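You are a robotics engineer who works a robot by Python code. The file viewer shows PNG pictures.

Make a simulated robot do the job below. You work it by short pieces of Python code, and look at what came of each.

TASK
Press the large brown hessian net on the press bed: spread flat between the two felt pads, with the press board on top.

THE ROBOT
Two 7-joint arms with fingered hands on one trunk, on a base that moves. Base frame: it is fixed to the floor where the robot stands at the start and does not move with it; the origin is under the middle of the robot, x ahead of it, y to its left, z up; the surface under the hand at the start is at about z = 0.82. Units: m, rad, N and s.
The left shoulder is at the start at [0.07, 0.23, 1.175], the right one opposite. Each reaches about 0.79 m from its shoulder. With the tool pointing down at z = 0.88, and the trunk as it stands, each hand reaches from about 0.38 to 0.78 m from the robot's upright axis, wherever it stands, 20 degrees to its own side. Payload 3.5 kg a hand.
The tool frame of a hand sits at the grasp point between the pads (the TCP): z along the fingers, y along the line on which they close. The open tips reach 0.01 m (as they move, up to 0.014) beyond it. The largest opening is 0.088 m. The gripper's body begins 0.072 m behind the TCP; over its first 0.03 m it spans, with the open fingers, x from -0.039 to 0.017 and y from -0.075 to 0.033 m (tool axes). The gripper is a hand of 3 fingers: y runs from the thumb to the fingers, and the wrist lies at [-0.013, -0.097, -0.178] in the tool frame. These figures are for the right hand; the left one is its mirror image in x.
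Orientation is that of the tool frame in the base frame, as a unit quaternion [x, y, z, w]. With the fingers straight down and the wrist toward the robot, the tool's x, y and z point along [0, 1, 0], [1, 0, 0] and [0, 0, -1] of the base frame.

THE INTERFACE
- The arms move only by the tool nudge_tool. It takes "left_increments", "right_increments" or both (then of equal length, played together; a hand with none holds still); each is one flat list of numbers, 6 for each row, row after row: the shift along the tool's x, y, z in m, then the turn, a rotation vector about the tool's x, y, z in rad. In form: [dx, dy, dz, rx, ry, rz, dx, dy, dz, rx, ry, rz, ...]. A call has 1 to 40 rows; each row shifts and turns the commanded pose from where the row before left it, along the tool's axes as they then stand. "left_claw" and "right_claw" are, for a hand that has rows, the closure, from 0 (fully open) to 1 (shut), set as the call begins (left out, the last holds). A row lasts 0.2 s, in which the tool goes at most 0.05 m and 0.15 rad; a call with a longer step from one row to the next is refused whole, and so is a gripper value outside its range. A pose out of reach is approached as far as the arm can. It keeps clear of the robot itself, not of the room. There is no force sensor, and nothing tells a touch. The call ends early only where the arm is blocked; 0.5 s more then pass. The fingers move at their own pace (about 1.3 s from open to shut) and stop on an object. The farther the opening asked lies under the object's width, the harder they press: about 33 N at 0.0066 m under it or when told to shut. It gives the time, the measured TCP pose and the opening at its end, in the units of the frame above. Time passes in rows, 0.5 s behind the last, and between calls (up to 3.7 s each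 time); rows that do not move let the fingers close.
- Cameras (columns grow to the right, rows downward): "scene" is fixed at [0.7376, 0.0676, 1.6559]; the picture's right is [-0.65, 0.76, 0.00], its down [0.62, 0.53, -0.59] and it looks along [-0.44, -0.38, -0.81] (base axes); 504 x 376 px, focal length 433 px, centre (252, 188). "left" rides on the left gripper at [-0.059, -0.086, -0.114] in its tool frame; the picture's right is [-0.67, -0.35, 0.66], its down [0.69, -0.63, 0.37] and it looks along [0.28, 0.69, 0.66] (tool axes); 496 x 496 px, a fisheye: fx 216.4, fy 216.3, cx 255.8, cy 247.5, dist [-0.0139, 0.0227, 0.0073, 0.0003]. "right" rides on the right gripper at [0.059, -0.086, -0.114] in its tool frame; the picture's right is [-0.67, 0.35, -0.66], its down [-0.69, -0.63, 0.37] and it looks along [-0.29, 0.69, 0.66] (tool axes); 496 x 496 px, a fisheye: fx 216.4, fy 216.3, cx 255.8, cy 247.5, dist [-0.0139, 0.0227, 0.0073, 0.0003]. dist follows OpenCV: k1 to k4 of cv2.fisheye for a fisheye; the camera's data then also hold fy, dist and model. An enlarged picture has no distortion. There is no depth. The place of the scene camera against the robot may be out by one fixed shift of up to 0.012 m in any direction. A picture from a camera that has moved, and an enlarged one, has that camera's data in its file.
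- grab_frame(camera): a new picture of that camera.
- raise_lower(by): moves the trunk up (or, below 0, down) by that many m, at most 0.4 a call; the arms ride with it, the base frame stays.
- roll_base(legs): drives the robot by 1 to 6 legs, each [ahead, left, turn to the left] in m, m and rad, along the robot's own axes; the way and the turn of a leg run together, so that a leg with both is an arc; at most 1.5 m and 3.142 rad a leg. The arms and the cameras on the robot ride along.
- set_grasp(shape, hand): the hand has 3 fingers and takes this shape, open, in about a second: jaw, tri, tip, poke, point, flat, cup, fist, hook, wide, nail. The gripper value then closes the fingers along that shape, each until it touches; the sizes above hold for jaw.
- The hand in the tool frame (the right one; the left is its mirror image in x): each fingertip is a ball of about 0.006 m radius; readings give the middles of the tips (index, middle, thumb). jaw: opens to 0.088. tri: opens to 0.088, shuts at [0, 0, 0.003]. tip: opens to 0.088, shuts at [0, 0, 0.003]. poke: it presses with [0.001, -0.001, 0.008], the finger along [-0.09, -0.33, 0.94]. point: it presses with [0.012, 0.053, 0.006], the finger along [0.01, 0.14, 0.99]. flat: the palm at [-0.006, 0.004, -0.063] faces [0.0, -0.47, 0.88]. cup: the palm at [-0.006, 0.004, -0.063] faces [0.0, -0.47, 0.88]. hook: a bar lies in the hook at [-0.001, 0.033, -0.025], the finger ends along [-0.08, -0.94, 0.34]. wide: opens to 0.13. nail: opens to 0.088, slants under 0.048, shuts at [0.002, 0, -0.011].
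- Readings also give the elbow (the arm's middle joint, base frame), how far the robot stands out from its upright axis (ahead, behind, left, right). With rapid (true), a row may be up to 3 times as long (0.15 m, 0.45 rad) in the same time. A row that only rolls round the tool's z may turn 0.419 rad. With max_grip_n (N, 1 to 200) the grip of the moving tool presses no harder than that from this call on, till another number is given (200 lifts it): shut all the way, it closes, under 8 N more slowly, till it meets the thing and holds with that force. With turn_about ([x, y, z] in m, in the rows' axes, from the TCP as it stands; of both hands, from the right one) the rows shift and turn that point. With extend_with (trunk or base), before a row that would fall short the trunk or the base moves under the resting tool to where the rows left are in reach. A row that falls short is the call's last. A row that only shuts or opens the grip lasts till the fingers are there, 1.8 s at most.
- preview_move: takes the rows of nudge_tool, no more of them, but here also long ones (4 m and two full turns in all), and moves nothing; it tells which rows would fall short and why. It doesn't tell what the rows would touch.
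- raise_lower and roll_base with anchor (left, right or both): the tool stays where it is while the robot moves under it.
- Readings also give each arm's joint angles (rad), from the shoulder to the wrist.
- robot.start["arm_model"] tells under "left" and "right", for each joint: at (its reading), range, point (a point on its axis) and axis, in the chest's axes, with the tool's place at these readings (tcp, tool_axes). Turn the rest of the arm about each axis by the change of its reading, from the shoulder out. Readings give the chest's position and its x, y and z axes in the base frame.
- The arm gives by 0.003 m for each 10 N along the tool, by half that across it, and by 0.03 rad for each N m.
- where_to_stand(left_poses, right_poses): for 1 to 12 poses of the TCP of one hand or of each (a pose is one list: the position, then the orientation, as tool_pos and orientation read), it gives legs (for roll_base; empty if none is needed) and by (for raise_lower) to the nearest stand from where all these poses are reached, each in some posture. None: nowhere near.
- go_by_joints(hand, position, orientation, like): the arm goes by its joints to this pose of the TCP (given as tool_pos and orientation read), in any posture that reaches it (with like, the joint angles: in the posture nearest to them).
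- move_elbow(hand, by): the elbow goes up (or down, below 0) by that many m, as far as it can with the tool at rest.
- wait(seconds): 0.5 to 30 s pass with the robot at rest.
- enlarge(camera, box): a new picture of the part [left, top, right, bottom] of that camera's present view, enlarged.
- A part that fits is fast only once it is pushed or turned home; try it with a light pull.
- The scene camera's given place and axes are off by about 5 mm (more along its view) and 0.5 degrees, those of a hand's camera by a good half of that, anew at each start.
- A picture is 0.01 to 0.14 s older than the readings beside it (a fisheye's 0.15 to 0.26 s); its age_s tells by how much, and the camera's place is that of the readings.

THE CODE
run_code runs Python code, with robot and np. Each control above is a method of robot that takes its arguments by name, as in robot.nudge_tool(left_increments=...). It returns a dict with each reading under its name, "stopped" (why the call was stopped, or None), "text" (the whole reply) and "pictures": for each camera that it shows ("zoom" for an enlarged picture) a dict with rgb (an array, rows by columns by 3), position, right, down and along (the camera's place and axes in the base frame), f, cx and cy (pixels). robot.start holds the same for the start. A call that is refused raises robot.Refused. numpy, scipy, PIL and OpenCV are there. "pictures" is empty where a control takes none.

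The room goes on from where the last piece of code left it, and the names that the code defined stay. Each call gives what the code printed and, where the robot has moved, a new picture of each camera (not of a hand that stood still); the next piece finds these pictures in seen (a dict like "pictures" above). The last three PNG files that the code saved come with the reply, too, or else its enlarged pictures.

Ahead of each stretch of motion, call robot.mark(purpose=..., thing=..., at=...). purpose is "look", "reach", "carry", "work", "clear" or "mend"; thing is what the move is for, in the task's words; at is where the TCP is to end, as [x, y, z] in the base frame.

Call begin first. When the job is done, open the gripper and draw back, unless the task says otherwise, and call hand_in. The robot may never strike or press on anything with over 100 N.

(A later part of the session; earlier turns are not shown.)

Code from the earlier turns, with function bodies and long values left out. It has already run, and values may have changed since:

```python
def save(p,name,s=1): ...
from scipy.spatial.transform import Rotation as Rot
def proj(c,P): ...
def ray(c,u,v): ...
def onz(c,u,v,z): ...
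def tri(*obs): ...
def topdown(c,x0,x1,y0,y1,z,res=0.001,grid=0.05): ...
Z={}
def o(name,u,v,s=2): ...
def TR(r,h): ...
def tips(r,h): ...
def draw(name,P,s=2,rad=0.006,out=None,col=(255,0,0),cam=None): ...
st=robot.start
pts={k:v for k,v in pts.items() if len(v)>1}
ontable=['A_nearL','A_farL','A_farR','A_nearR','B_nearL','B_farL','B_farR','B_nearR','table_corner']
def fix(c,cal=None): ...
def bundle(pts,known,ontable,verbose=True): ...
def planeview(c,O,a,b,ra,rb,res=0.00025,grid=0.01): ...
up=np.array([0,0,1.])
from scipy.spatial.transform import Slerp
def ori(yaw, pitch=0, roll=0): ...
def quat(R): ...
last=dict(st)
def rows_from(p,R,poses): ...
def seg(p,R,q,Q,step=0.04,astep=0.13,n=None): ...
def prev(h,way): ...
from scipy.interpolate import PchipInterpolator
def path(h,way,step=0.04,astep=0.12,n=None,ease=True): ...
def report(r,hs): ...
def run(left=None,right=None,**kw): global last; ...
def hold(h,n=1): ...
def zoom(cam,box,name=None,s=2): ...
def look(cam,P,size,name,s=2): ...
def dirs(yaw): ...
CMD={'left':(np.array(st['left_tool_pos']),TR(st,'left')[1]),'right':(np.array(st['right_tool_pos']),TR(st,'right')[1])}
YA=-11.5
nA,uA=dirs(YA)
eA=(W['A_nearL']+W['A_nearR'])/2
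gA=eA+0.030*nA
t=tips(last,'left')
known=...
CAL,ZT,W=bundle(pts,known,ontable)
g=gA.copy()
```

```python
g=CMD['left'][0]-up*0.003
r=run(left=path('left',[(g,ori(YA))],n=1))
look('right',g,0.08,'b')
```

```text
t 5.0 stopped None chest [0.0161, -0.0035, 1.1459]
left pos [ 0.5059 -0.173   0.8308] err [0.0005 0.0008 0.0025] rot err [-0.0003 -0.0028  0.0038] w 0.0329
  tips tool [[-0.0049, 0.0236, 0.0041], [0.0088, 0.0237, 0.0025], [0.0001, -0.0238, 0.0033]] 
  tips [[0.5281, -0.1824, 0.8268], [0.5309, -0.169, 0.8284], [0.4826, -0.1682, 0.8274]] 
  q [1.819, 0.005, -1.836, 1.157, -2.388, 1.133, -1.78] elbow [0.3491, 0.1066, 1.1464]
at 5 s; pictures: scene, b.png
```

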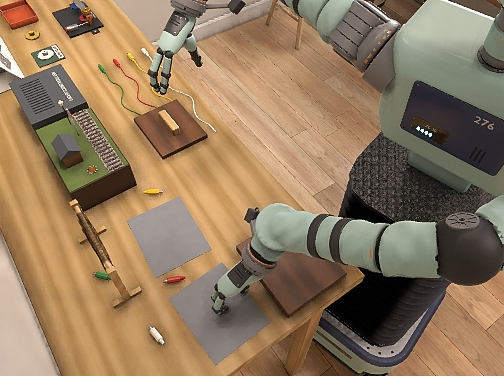

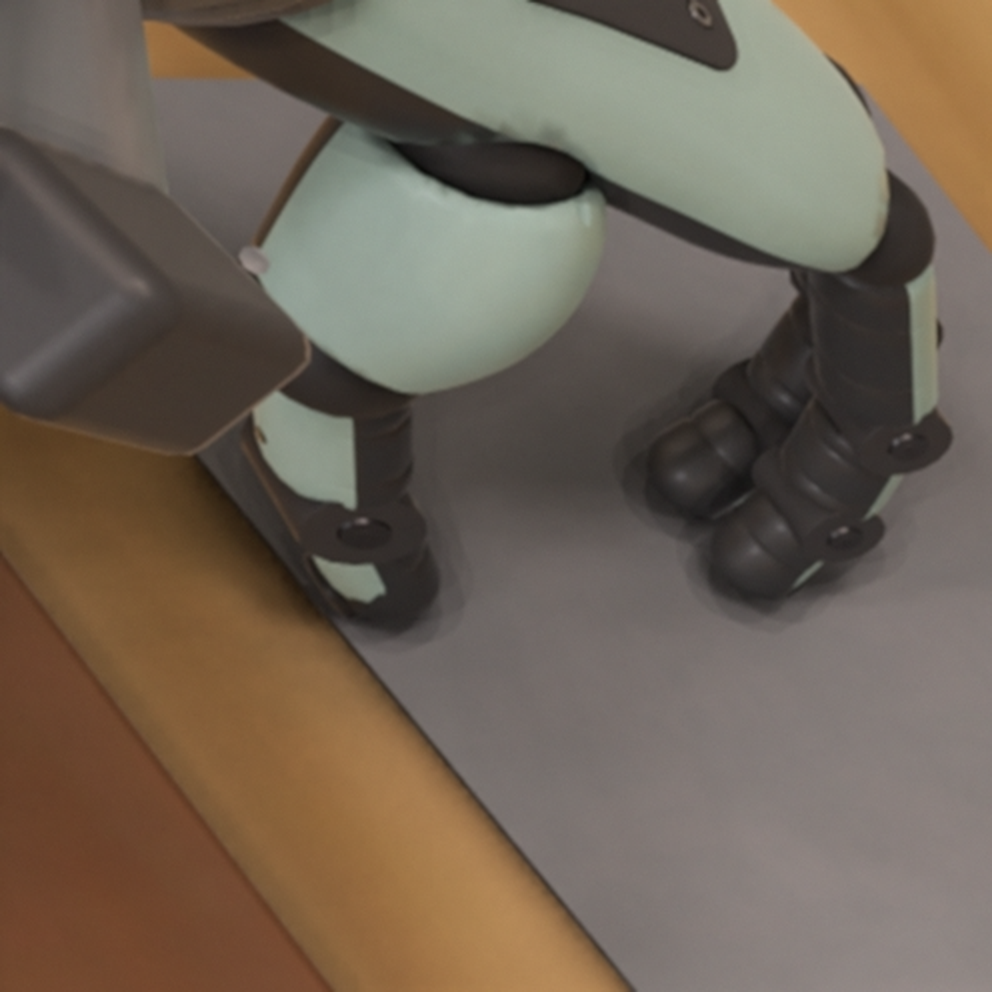

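```python
g=CMD['left'][0]-up*0.002
r=run(left=path('left',[(g,ori(YA))],n=1))
look('left',g,0.08,'a');look('right',g,0.08,'b')
```

```text
t 5.3 stopped None chest [0.0157, -0.0033, 1.146]
left pos [ 0.5062 -0.1732  0.8305] err [0.0008 0.0006 0.0042] rot err [-0.0003 -0.0028  0.0038] w 0.0329
  tips tool [[-0.0049, 0.0236, 0.0041], [0.0088, 0.0237, 0.0025], [0.0001, -0.0238, 0.0033]] 
  tips [[0.5284, -0.1826, 0.8265], [0.5312, -0.1692, 0.8281], [0.4829, -0.1684, 0.8271]] 
  q [1.817, 0.003, -1.836, 1.152, -2.388, 1.131, -1.784] elbow [0.3491, 0.1066, 1.1464]
at 5 s; pictures: scene, a.png, b.png
```

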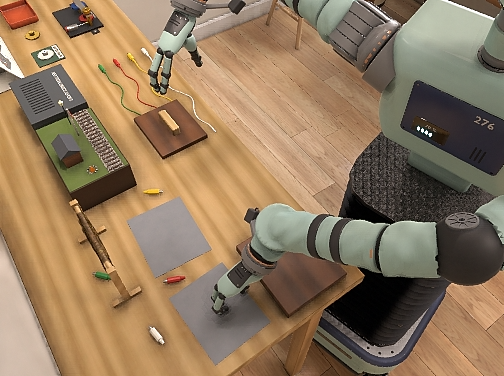

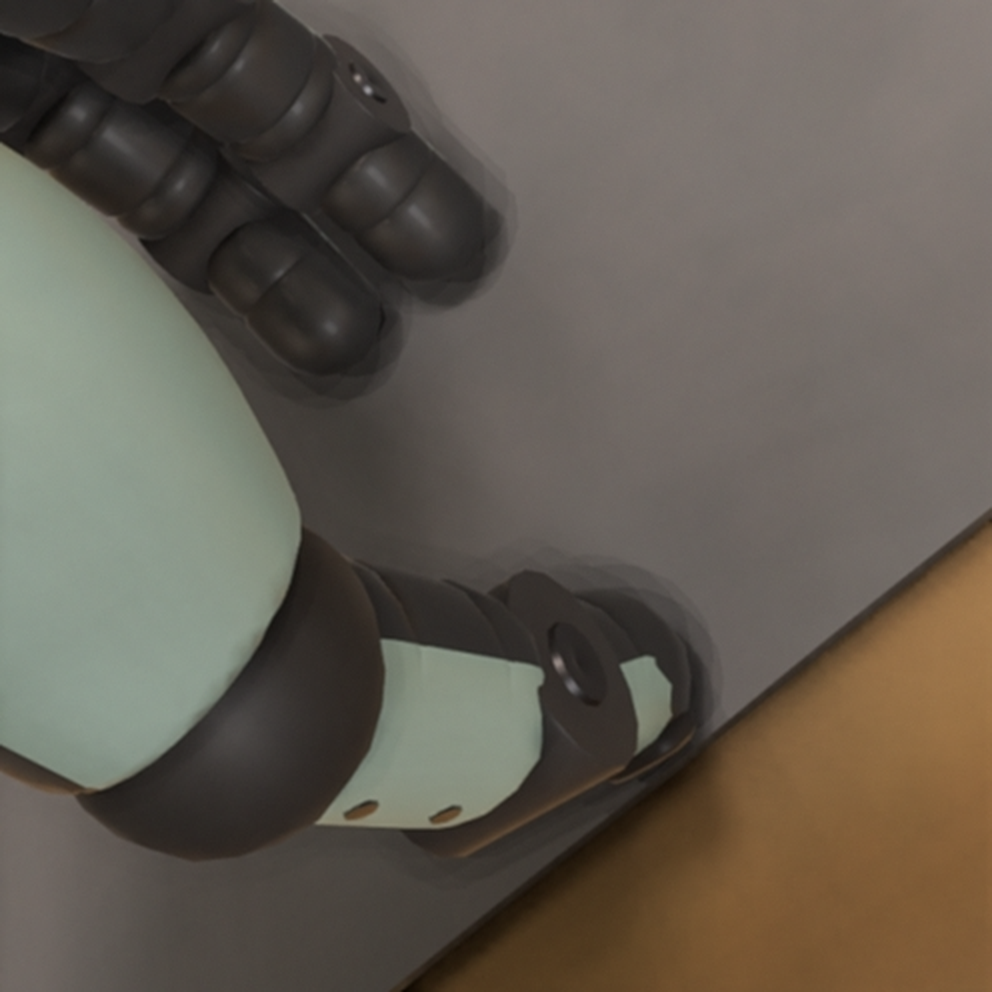

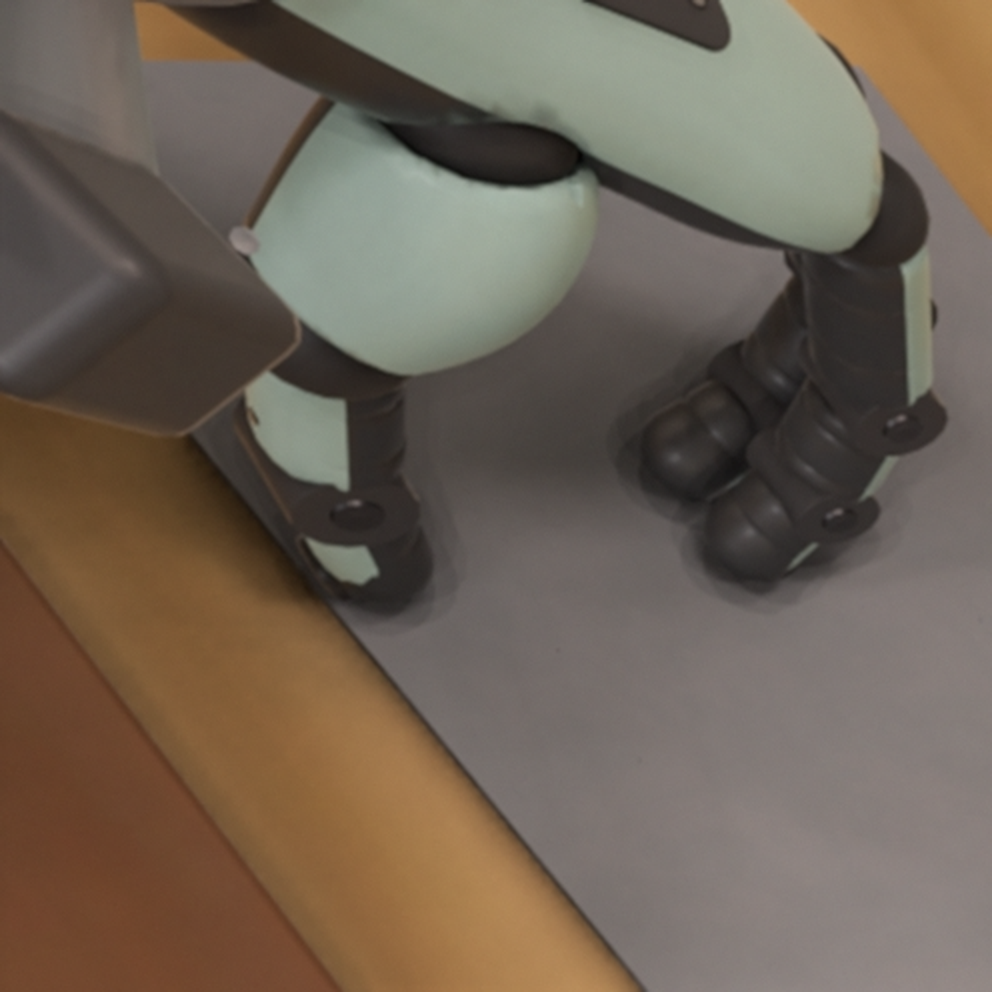

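```python
g=CMD['left'][0]+up*0.0005
robot.mark(purpose='reach',thing='first felt pad',at=[float(v) for v in g])
r=run(left=[(g,ori(YA))]*6,left_claw=1.0,max_grip_n=15)
look('left',g,0.14,'a');look('right',g,0.16,'b')
```

```text
t 7.0 stopped None chest [0.0154, -0.0026, 1.1457]
left pos [ 0.5062 -0.173   0.8319] err [0.0008 0.0008 0.0051] rot err [-0.0018 -0.0041  0.0038] w 0.0001
  tips tool [[-0.0046, 0.0059, 0.0042], [0.0092, 0.0047, 0.0034], [-0.0001, -0.0103, 0.0044]] 
  tips [[0.5111, -0.1787, 0.8277], [0.5126, -0.1649, 0.8285], [0.4961, -0.1711, 0.8275]] 
  q [1.819, 0.005, -1.836, 1.154, -2.388, 1.131, -1.784] elbow [0.3491, 0.1066, 1.1464]
at 8 s; pictures: scene, left, a.png, b.png
```

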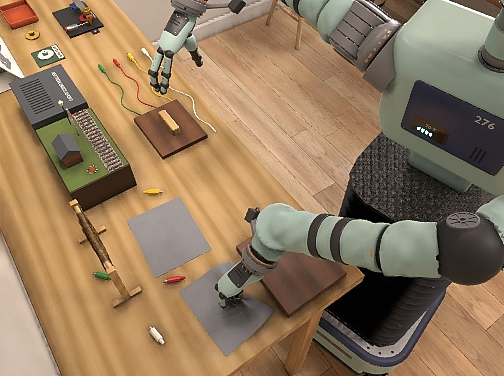

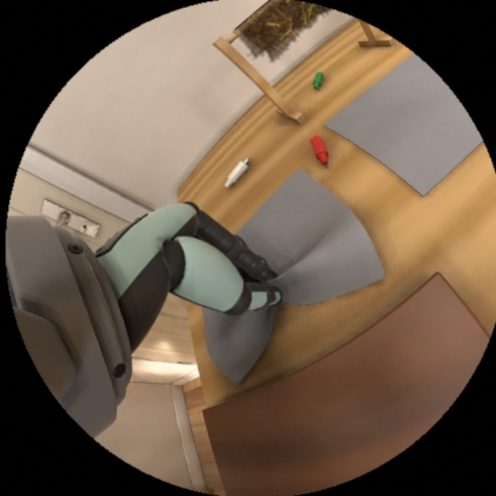

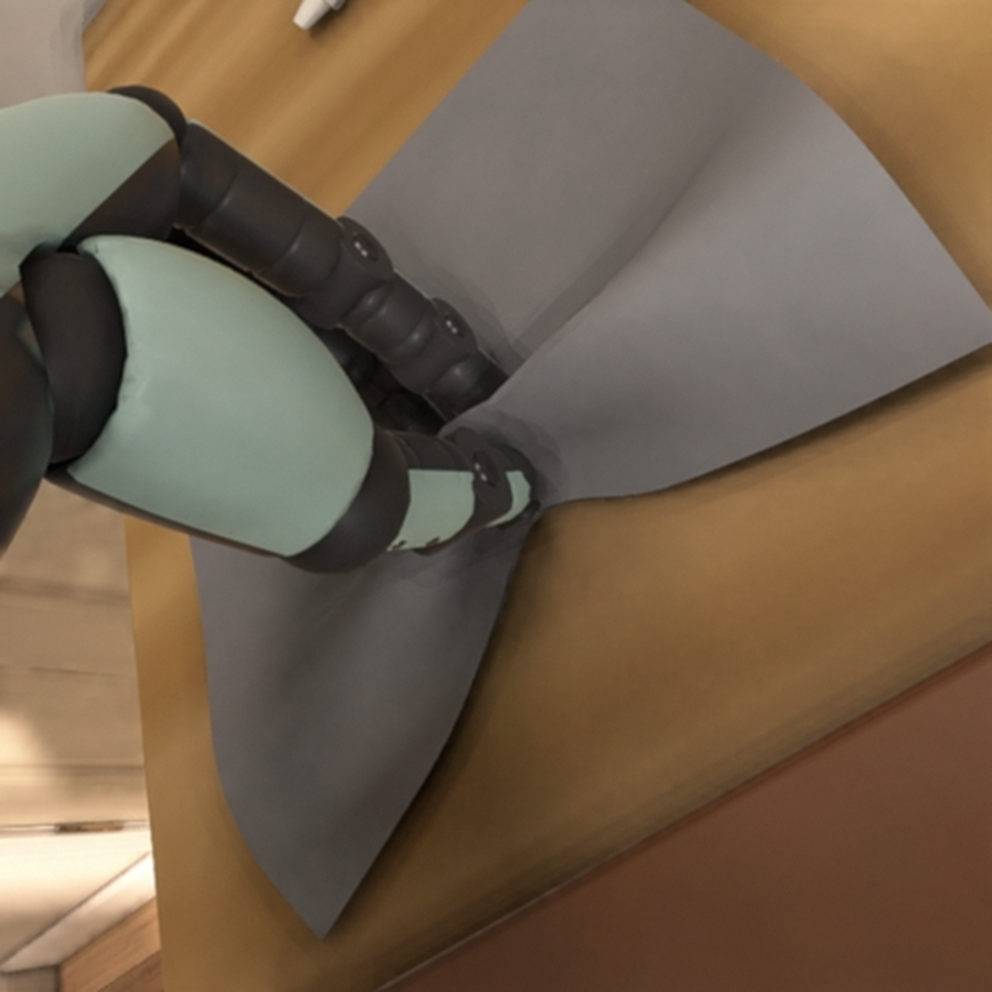

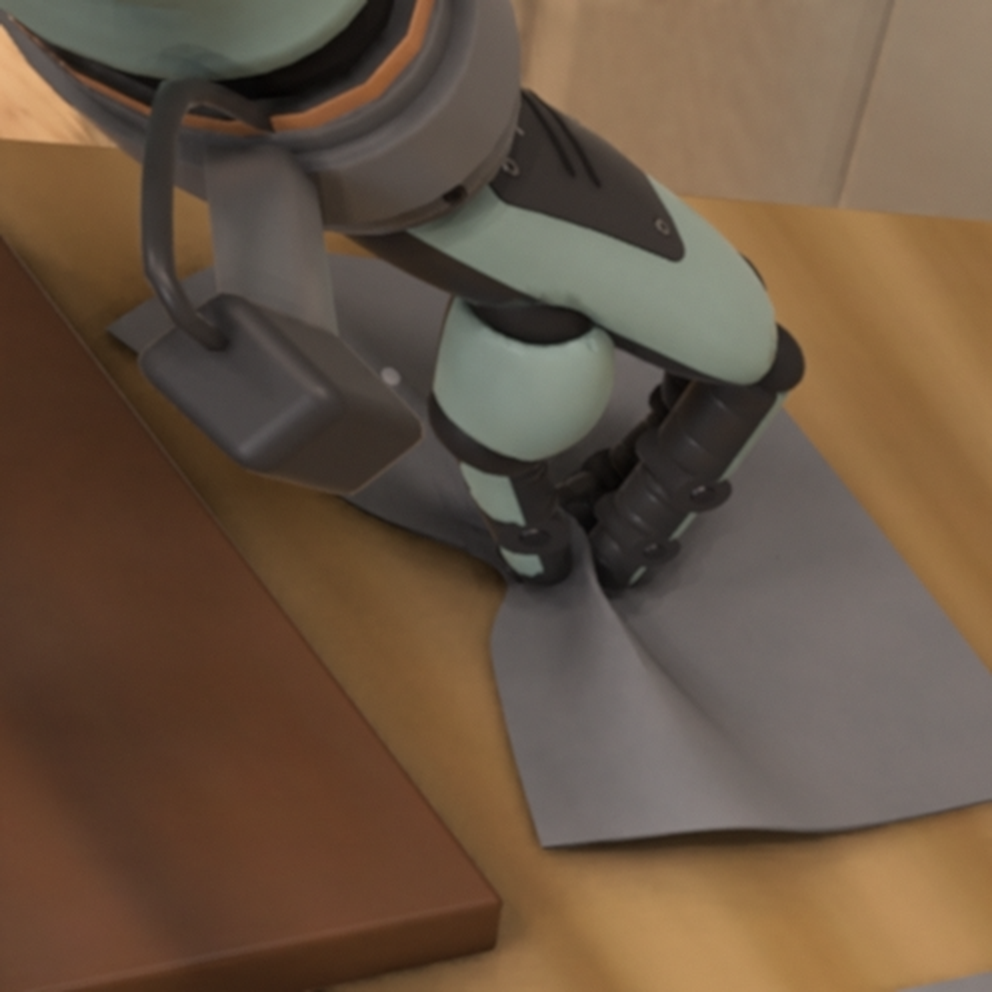

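```python
g0=CMD['left'][0].copy()
g=g0+up*0.085-nA*0.015
robot.mark(purpose='carry',thing='first felt pad',at=[float(v) for v in g])
r=run(left=path('left',[(g0+up*0.03,ori(YA)),(g,ori(YA))],step=0.018))
look('left',g-up*0.02,0.22,'a');look('right',g-up*0.03,0.2,'b');look('scene',g-up*0.03,0.2,'c')
```

```text
t 9.3 stopped None chest [0.0149, -0.0031, 1.1467]
left pos [ 0.4901 -0.1702  0.916 ] err [-0.0006  0.0006  0.0042] rot err [-0.0018 -0.0041  0.0038] w 0.0001
  tips tool [[-0.0051, 0.0034, 0.0041], [0.0075, 0.0017, 0.0028], [0.0002, -0.0094, 0.0037]] 
  tips [[0.4925, -0.1759, 0.9119], [0.4932, -0.1632, 0.9132], [0.4809, -0.1682, 0.9123]] 
  q [1.979, 0.129, -1.747, 1.356, -2.325, 1.253, -1.819] elbow [0.3526, 0.1224, 1.2103]
at 10 s; pictures: scene, left, a.png, b.png, c.png
```

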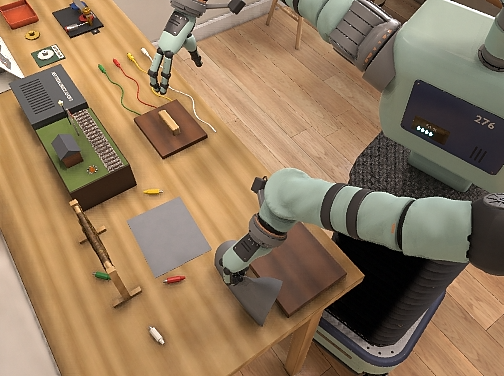

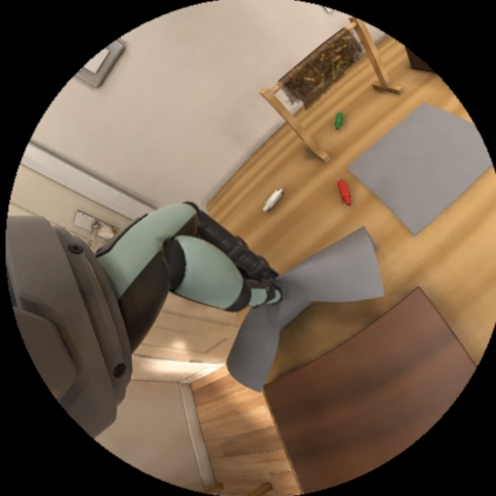

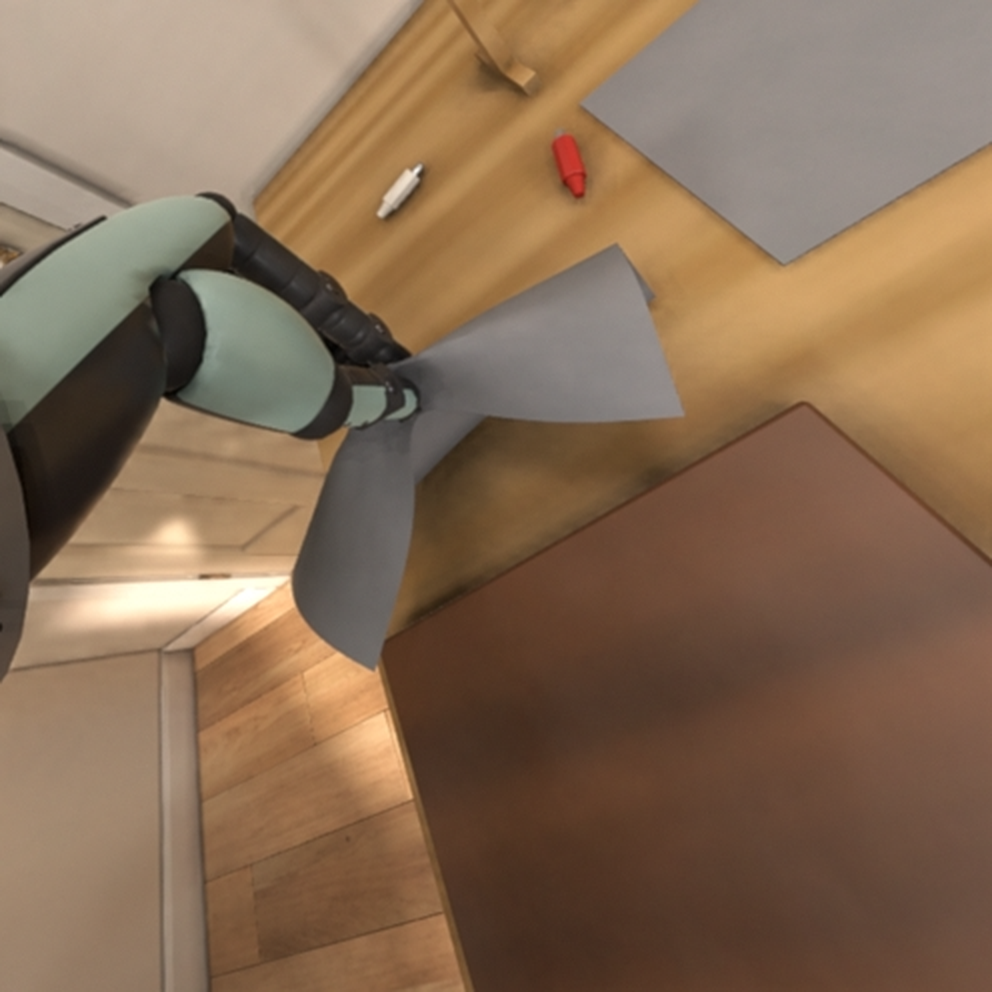

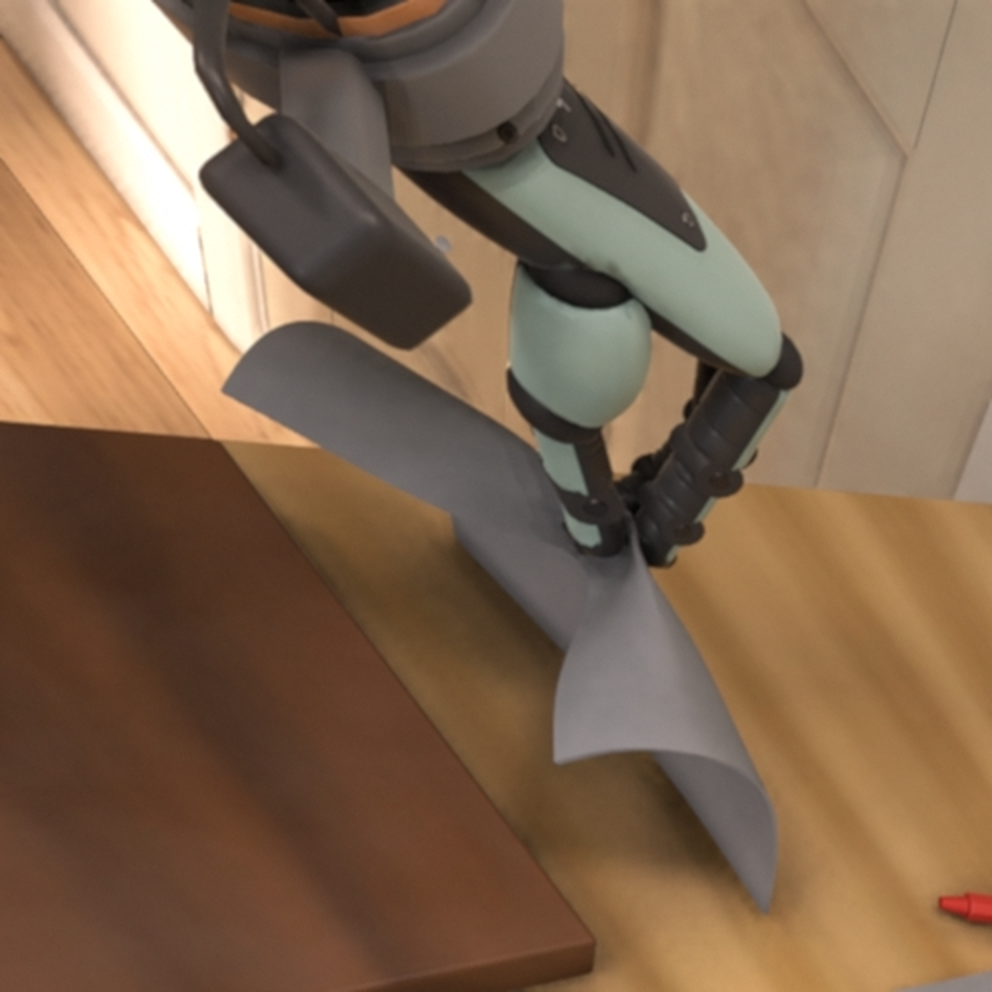

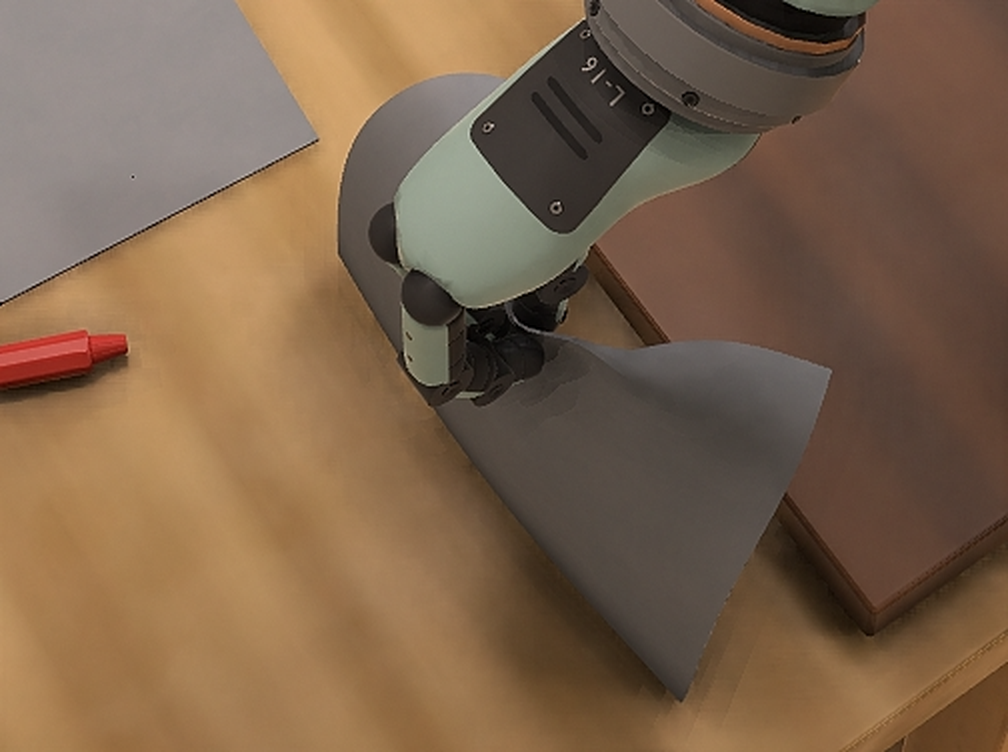

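```python
def T(*obs): return tri(*[(fix(Z[n]),u/2,v/2) for n,u,v in obs])
print('farR',T(('b',767,912),('a',655,298)))
print('nearR',T(('b',556,762),('a',683,415)))
print('nearL',T(('b',222,390),('a',376,670),('c',831,370)))
print('farL',T(('b',454,530),('c',683,700)), onz(fix(Z['c']),683/2,350,0.822))
bedC=(W['bed_farR']+W['bed_nearL'])/2; print(bedC, np.degrees(np.arctan2(*(W['bed_farL']-W['bed_farR'])[:2])),np.degrees(np.arctan2(*(W['bed_farL']-W['bed_nearL'])[1::-1])))
```

```text
farR (array([ 0.476 , -0.2496,  0.828 ]), [0.0006, 0.0006])
nearR (array([ 0.4267, -0.2147,  0.8919]), [0.0007, 0.0007])
nearL (array([ 0.4402, -0.1057,  0.8971]), [0.0004, 0.0003, 0.0003])
farL (array([ 0.5095, -0.0943,  0.8241]), [0.0013, 0.0013]) [ 0.5098 -0.0956  0.822 ]
[ 0.3717 -0.1356  0.8412] 14.573469208620214 -15.092860269457141
at 10 s; pictures: none, as the robot has not moved
```

```python
YB=-14.8; nb,ub=dirs(YB); ZB=0.839
def B(n,u,z): 
    p=bedC+n*nb+u*ub; p[2]=z; return p
def toB(P): d=np.array(P)-bedC; return np.array([d@nb,d@ub,P[2]])
print(toB(CMD['left'][0]))
Rb=ori(-14.3)
way=[(B(0.105,-0.001,0.94),ori(-13)),(B(0.085,0.0,0.942),Rb),(B(0.068,0,0.929),Rb),(B(0.04,0,0.913),Rb),(B(0.012,0,0.888),Rb),(B(-0.008,0,0.857),Rb)]
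robot.mark(purpose='carry',thing='first felt pad',at=[float(v) for v in way[-1][0]])
r=run(left=path('left',way,step=0.013))
g=CMD['left'][0]
look('left',g-up*0.02,0.24,'a');look('right',B(0,0,ZB),0.22,'b');look('scene',B(0,0,ZB),0.22,'c')
```

```text
[ 0.124  -0.0036  0.9118]
t 13.8 stopped None chest [0.0151, -0.0027, 1.1484]
left pos [ 0.3654 -0.1317  0.86  ] err [0.0014 0.0019 0.003 ] rot err [-0.0032 -0.0025  0.0042] w 0.0001
  tips tool [[-0.0051, 0.0034, 0.0041], [0.0075, 0.0017, 0.0028], [0.0002, -0.0094, 0.0037]] 
  tips [[0.3675, -0.1375, 0.8559], [0.3689, -0.1248, 0.8572], [0.3563, -0.1292, 0.8563]] 
  q [1.981, 0.12, -1.841, 1.836, -2.616, 1.421, -1.395] elbow [0.3513, 0.1246, 1.2108]
at 14 s; pictures: scene, left, a.png, b.png, c.png
```

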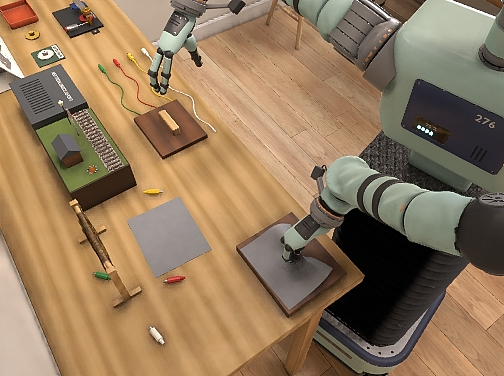

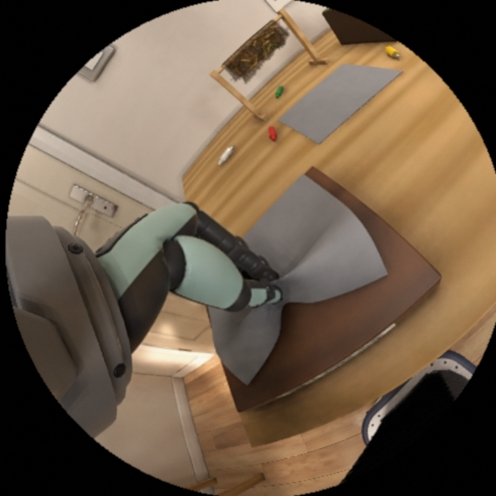

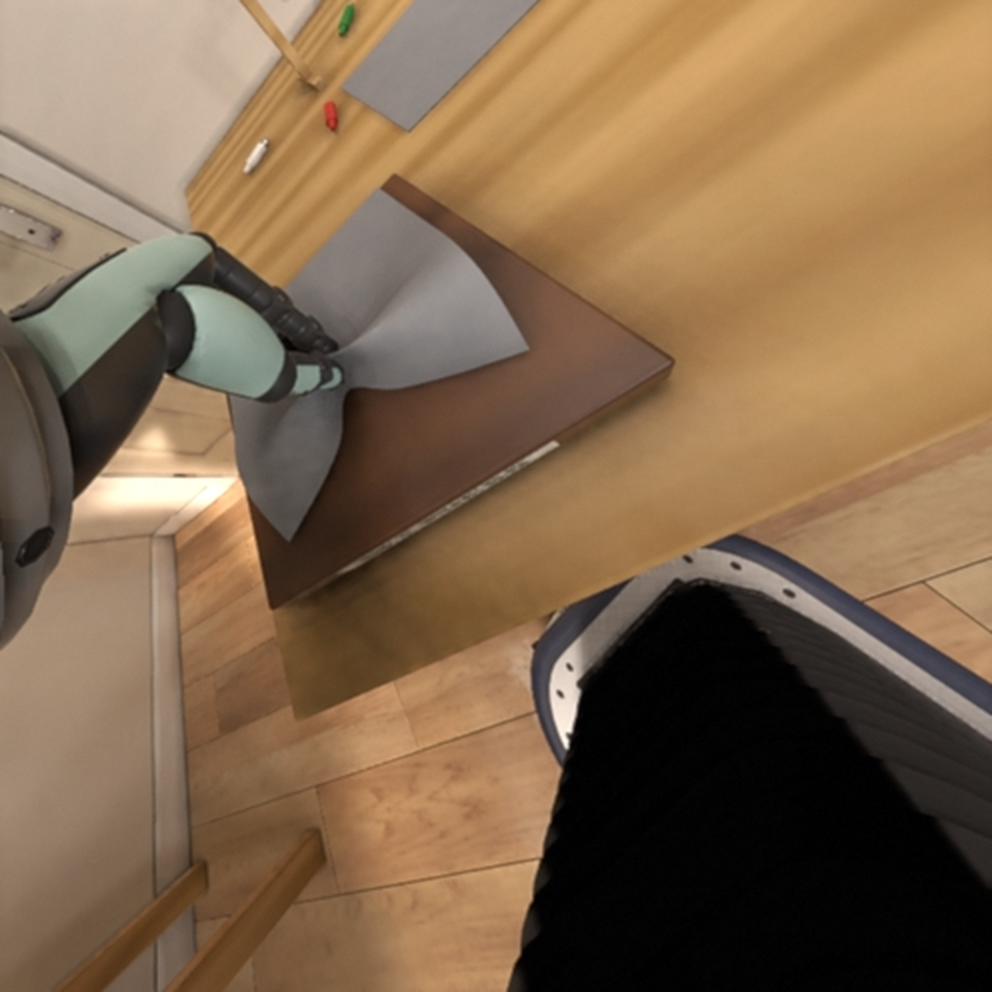

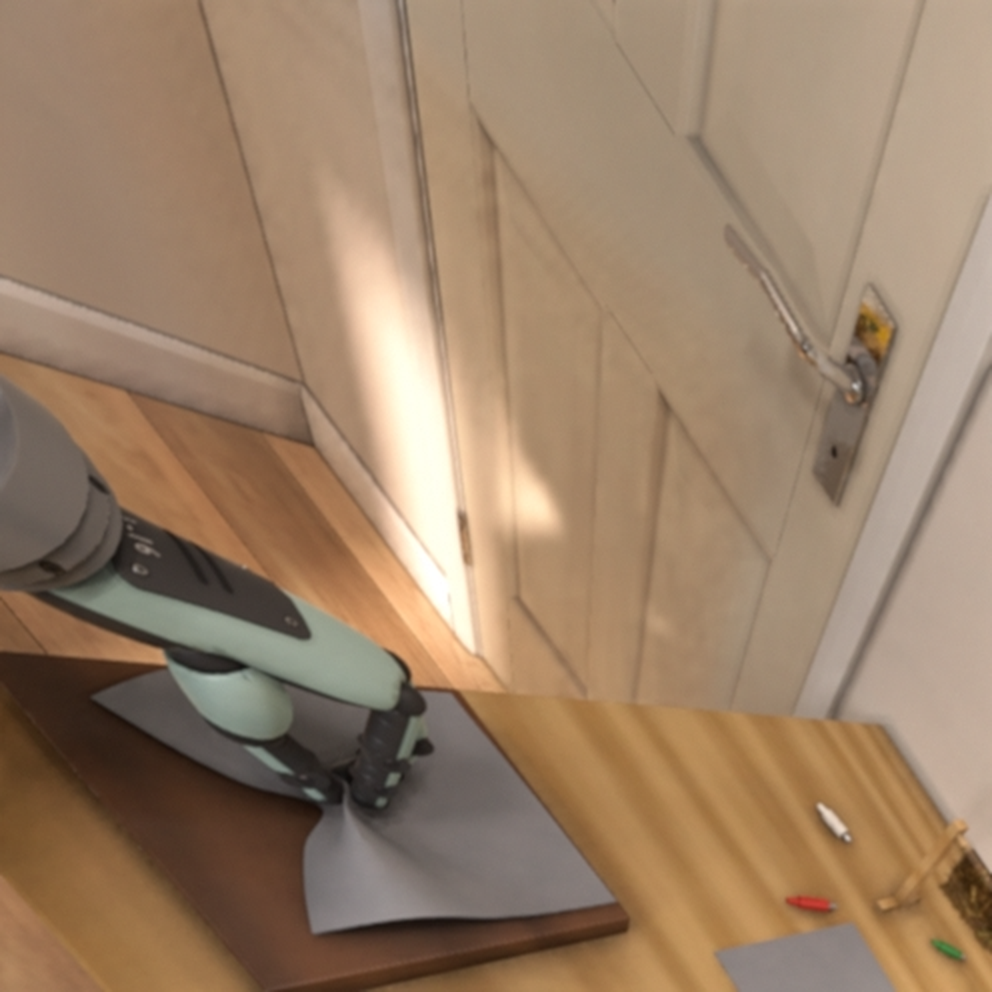

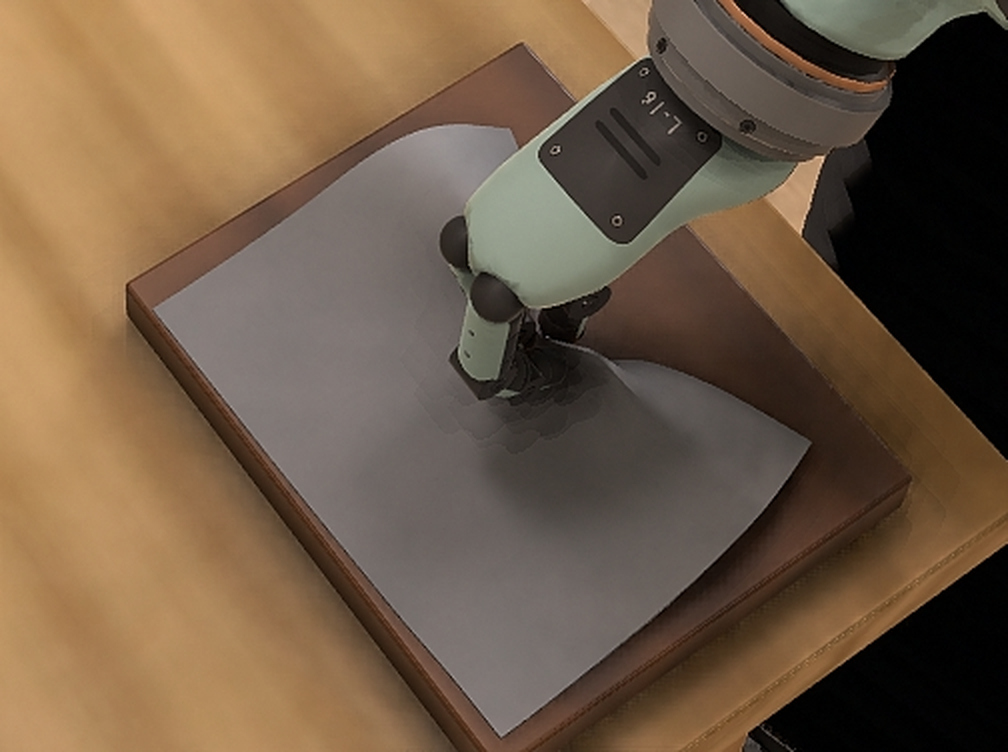

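```python
def onB(n,u,v,z=None): return toB(onz(fix(Z[n]),u/2,v/2,z or 0.8405))
print('pad farR',onB('c',153,308),'farL',onB('c',501,736))
print('bed farR',onB('c',127,286),'nearR',onB('c',524,43),'nearL',onB('c',911,481))
print('left cam: pad farR',onB('a',381,188),'bed farR',onB('a',395,174),'nearR',onB('a',675,362),'nearL',onB('a',272,609))
z=look('left',B(-0.073,0,0.83),0.12,'lab')
```

```text
pad farR [ 0.0712 -0.078   0.8405] farL [0.0664 0.0814 0.8405]
bed farR [ 0.0735 -0.0884  0.8405] nearR [-0.074  -0.0883  0.8405] nearL [-0.0732  0.0893  0.8405]
left cam: pad farR [ 0.0671 -0.0783  0.8405] bed farR [ 0.0666 -0.089   0.8405] nearR [-0.0775 -0.0884  0.8405] nearL [-0.077   0.0833  0.8405]
at 14 s; pictures: lab.png
```

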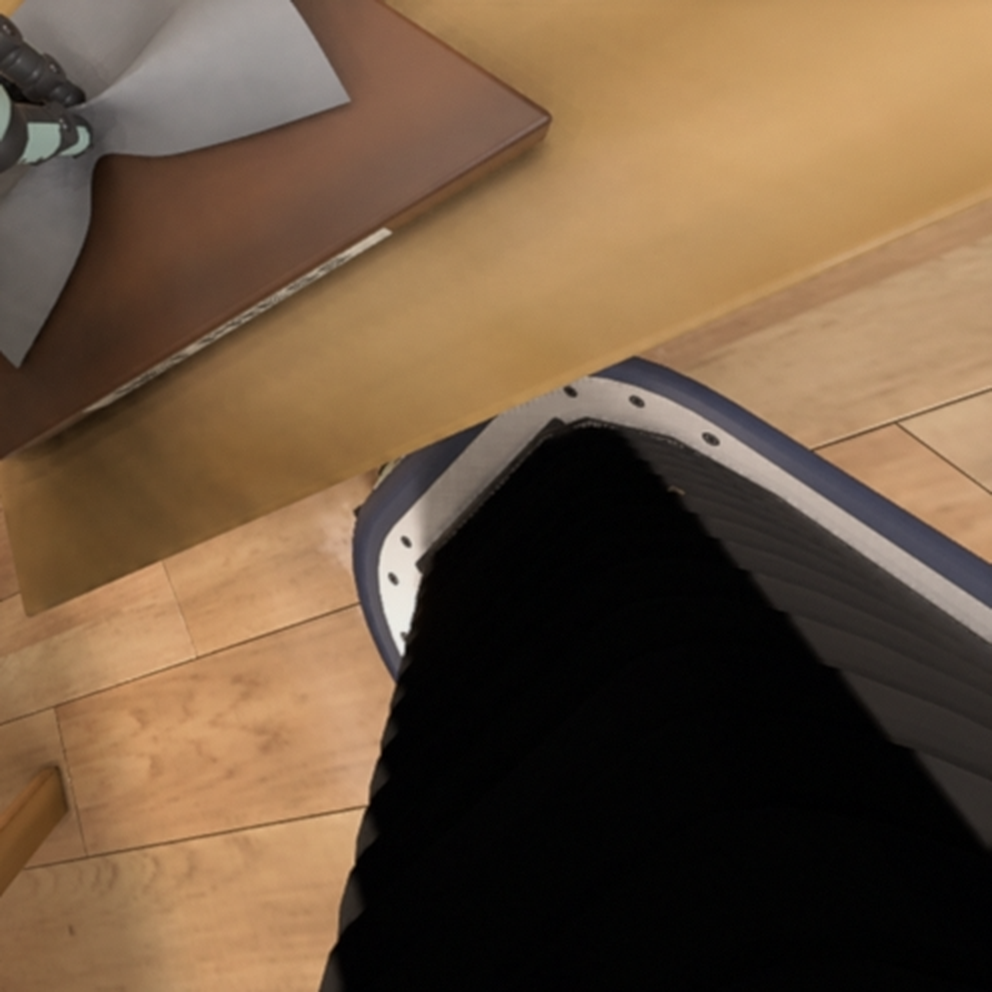

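```python
C=(W['postL']+W['postR'])/2; C[2]=0.950; ur=W['postL']-W['postR']; ur[2]=0; ur/=np.linalg.norm(ur); nr=np.array([ur[1],-ur[0],0])
look('left',C-up*0.03,0.17,'n1')
ims=[planeview(fix(Z['n1']),C+nr*d,-ur,-up,(-0.10,0.10),(-0.01,0.08),res=0.0002) for d in (-0.009,0.009)]
save(np.vstack(ims),'p1.png')
ims=[planeview(fix(Z['a2']),C+nr*d,-ur,-up,(-0.10,0.10),(-0.01,0.08),res=0.0002) for d in (-0.009,0.009)]
save(np.vstack(ims),'p2.png')
print(C,fix(Z['n1'])['position'],fix(Z['a2'])['position'])
```

```text
[ 0.6156 -0.4163  0.95  ] [ 0.2659 -0.1667  0.9712] [ 0.4096 -0.2127  0.9652]
at 14 s; pictures: n1.png, p1.png, p2.png
```

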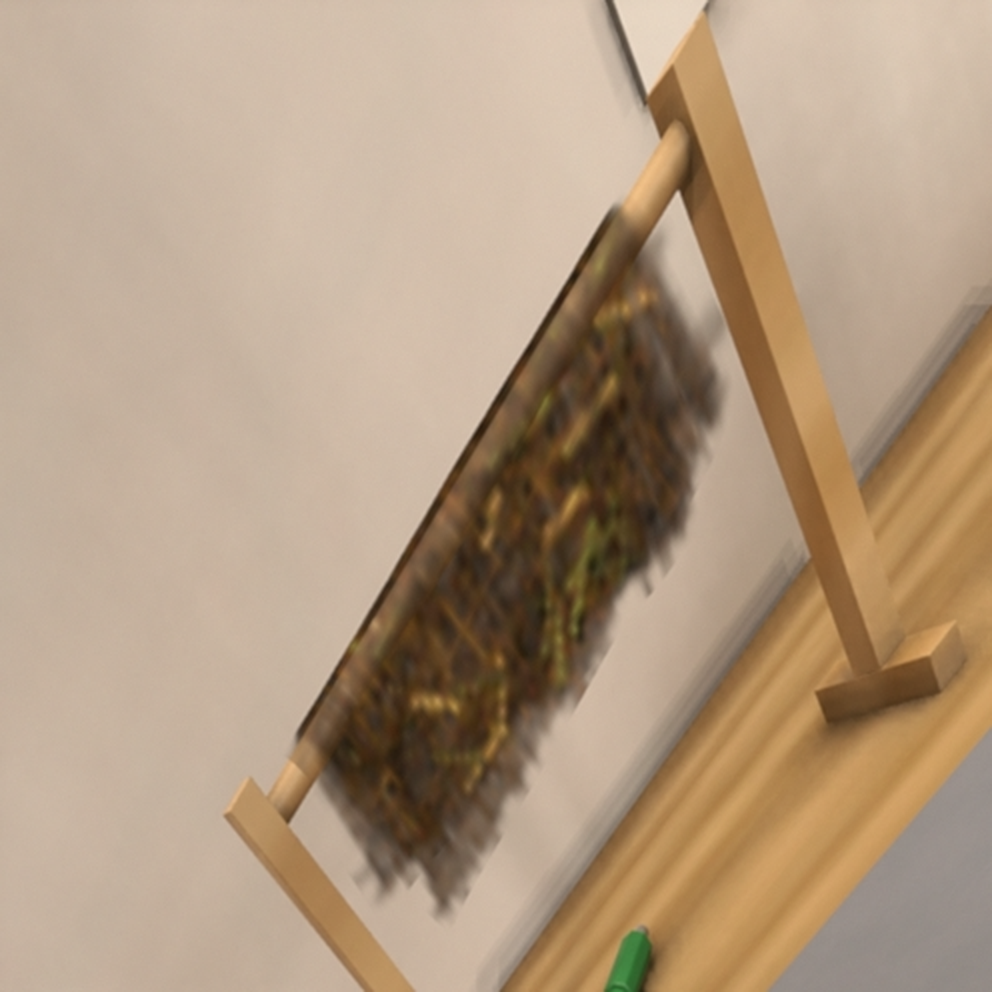

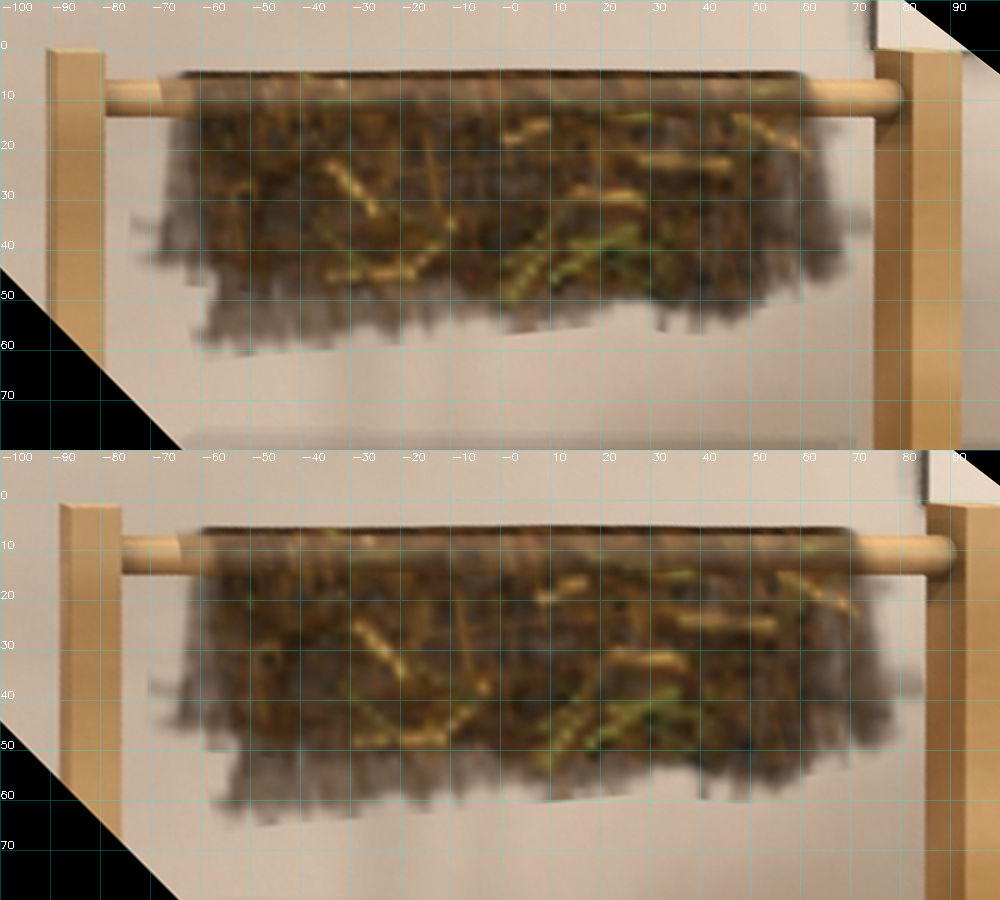

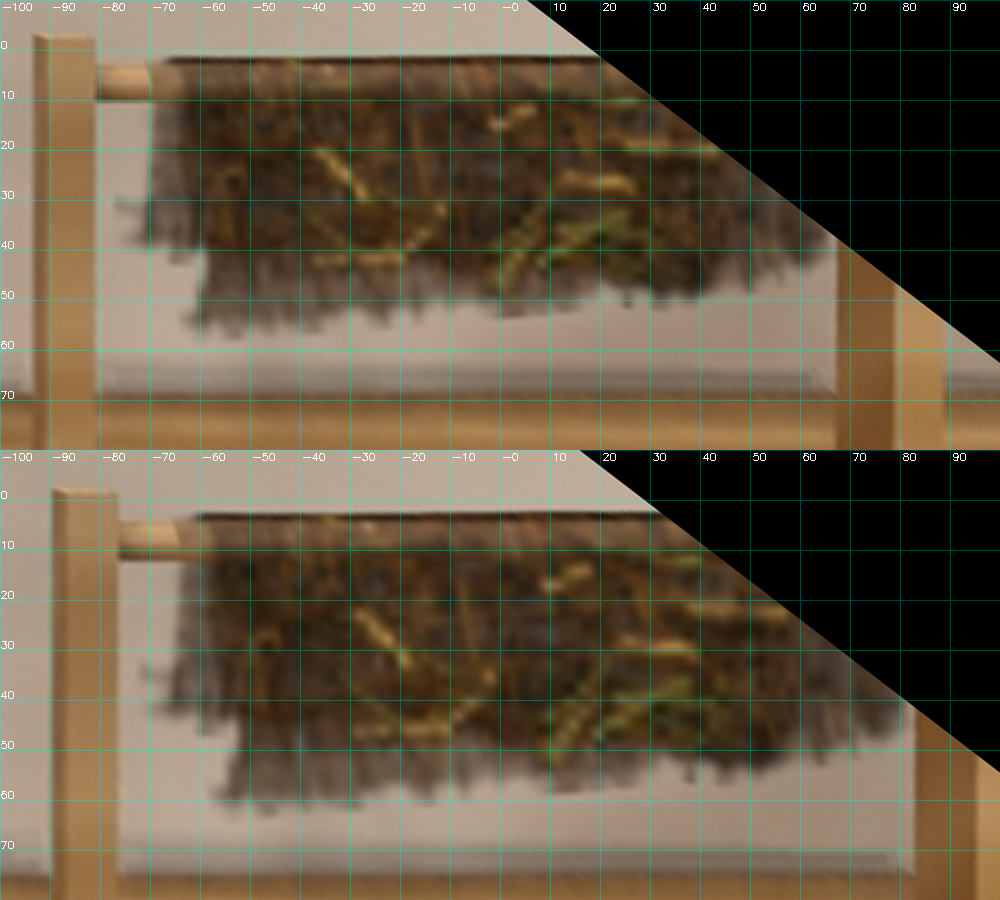

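```python
Rb=ori(-15.6)
g=B(-0.0155,-0.0012,0.853)
robot.mark(purpose='carry',thing='first felt pad',at=[float(v) for v in g])
r=run(left=path('left',[(g,Rb)],n=2))
g2=B(-0.02,0,0.905)
robot.mark(purpose='clear',thing='first felt pad',at=[float(v) for v in g2])
r=run(left=hold('left',3)+path('left',[(g2,Rb)],n=4),left_claw=0.45)
look('left',B(0,0,ZB),0.24,'a');look('scene',B(0,0,ZB),0.22,'c')
```

```text
t 14.7 stopped None chest [0.015, -0.0027, 1.1484]
left pos [ 0.3571 -0.1318  0.8547] err [0.0007 0.001  0.0017] rot err [0.     0.     0.0013] w 0.0001
  tips tool [[-0.0051, 0.0034, 0.0041], [0.0075, 0.0017, 0.0028], [0.0002, -0.0094, 0.0037]] 
  tips [[0.359, -0.1376, 0.8506], [0.3607, -0.125, 0.8519], [0.3481, -0.1291, 0.851]] 
  q [1.977, 0.115, -1.85, 1.854, -2.632, 1.417, -1.386] elbow [0.3521, 0.1208, 1.211]
t 17.4 stopped None chest [0.015, -0.0027, 1.1484]
left pos [ 0.3521 -0.1295  0.9048] err [-0.0003  0.001  -0.0002] rot err [0.     0.     0.0013] w 0.0481
  tips tool [[-0.0059, 0.0304, 0.003], [0.0085, 0.0298, 0.0025], [0.0, -0.0311, 0.0019]] 
  tips [[0.3798, -0.1433, 0.9018], [0.3831, -0.1293, 0.9023], [0.3221, -0.1212, 0.9029]] 
  q [2.079, 0.188, -1.768, 1.936, -2.534, 1.447, -1.431] elbow [0.3463, 0.1332, 1.2475]
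at 17 s; pictures: scene, left, a.png, c.png
```

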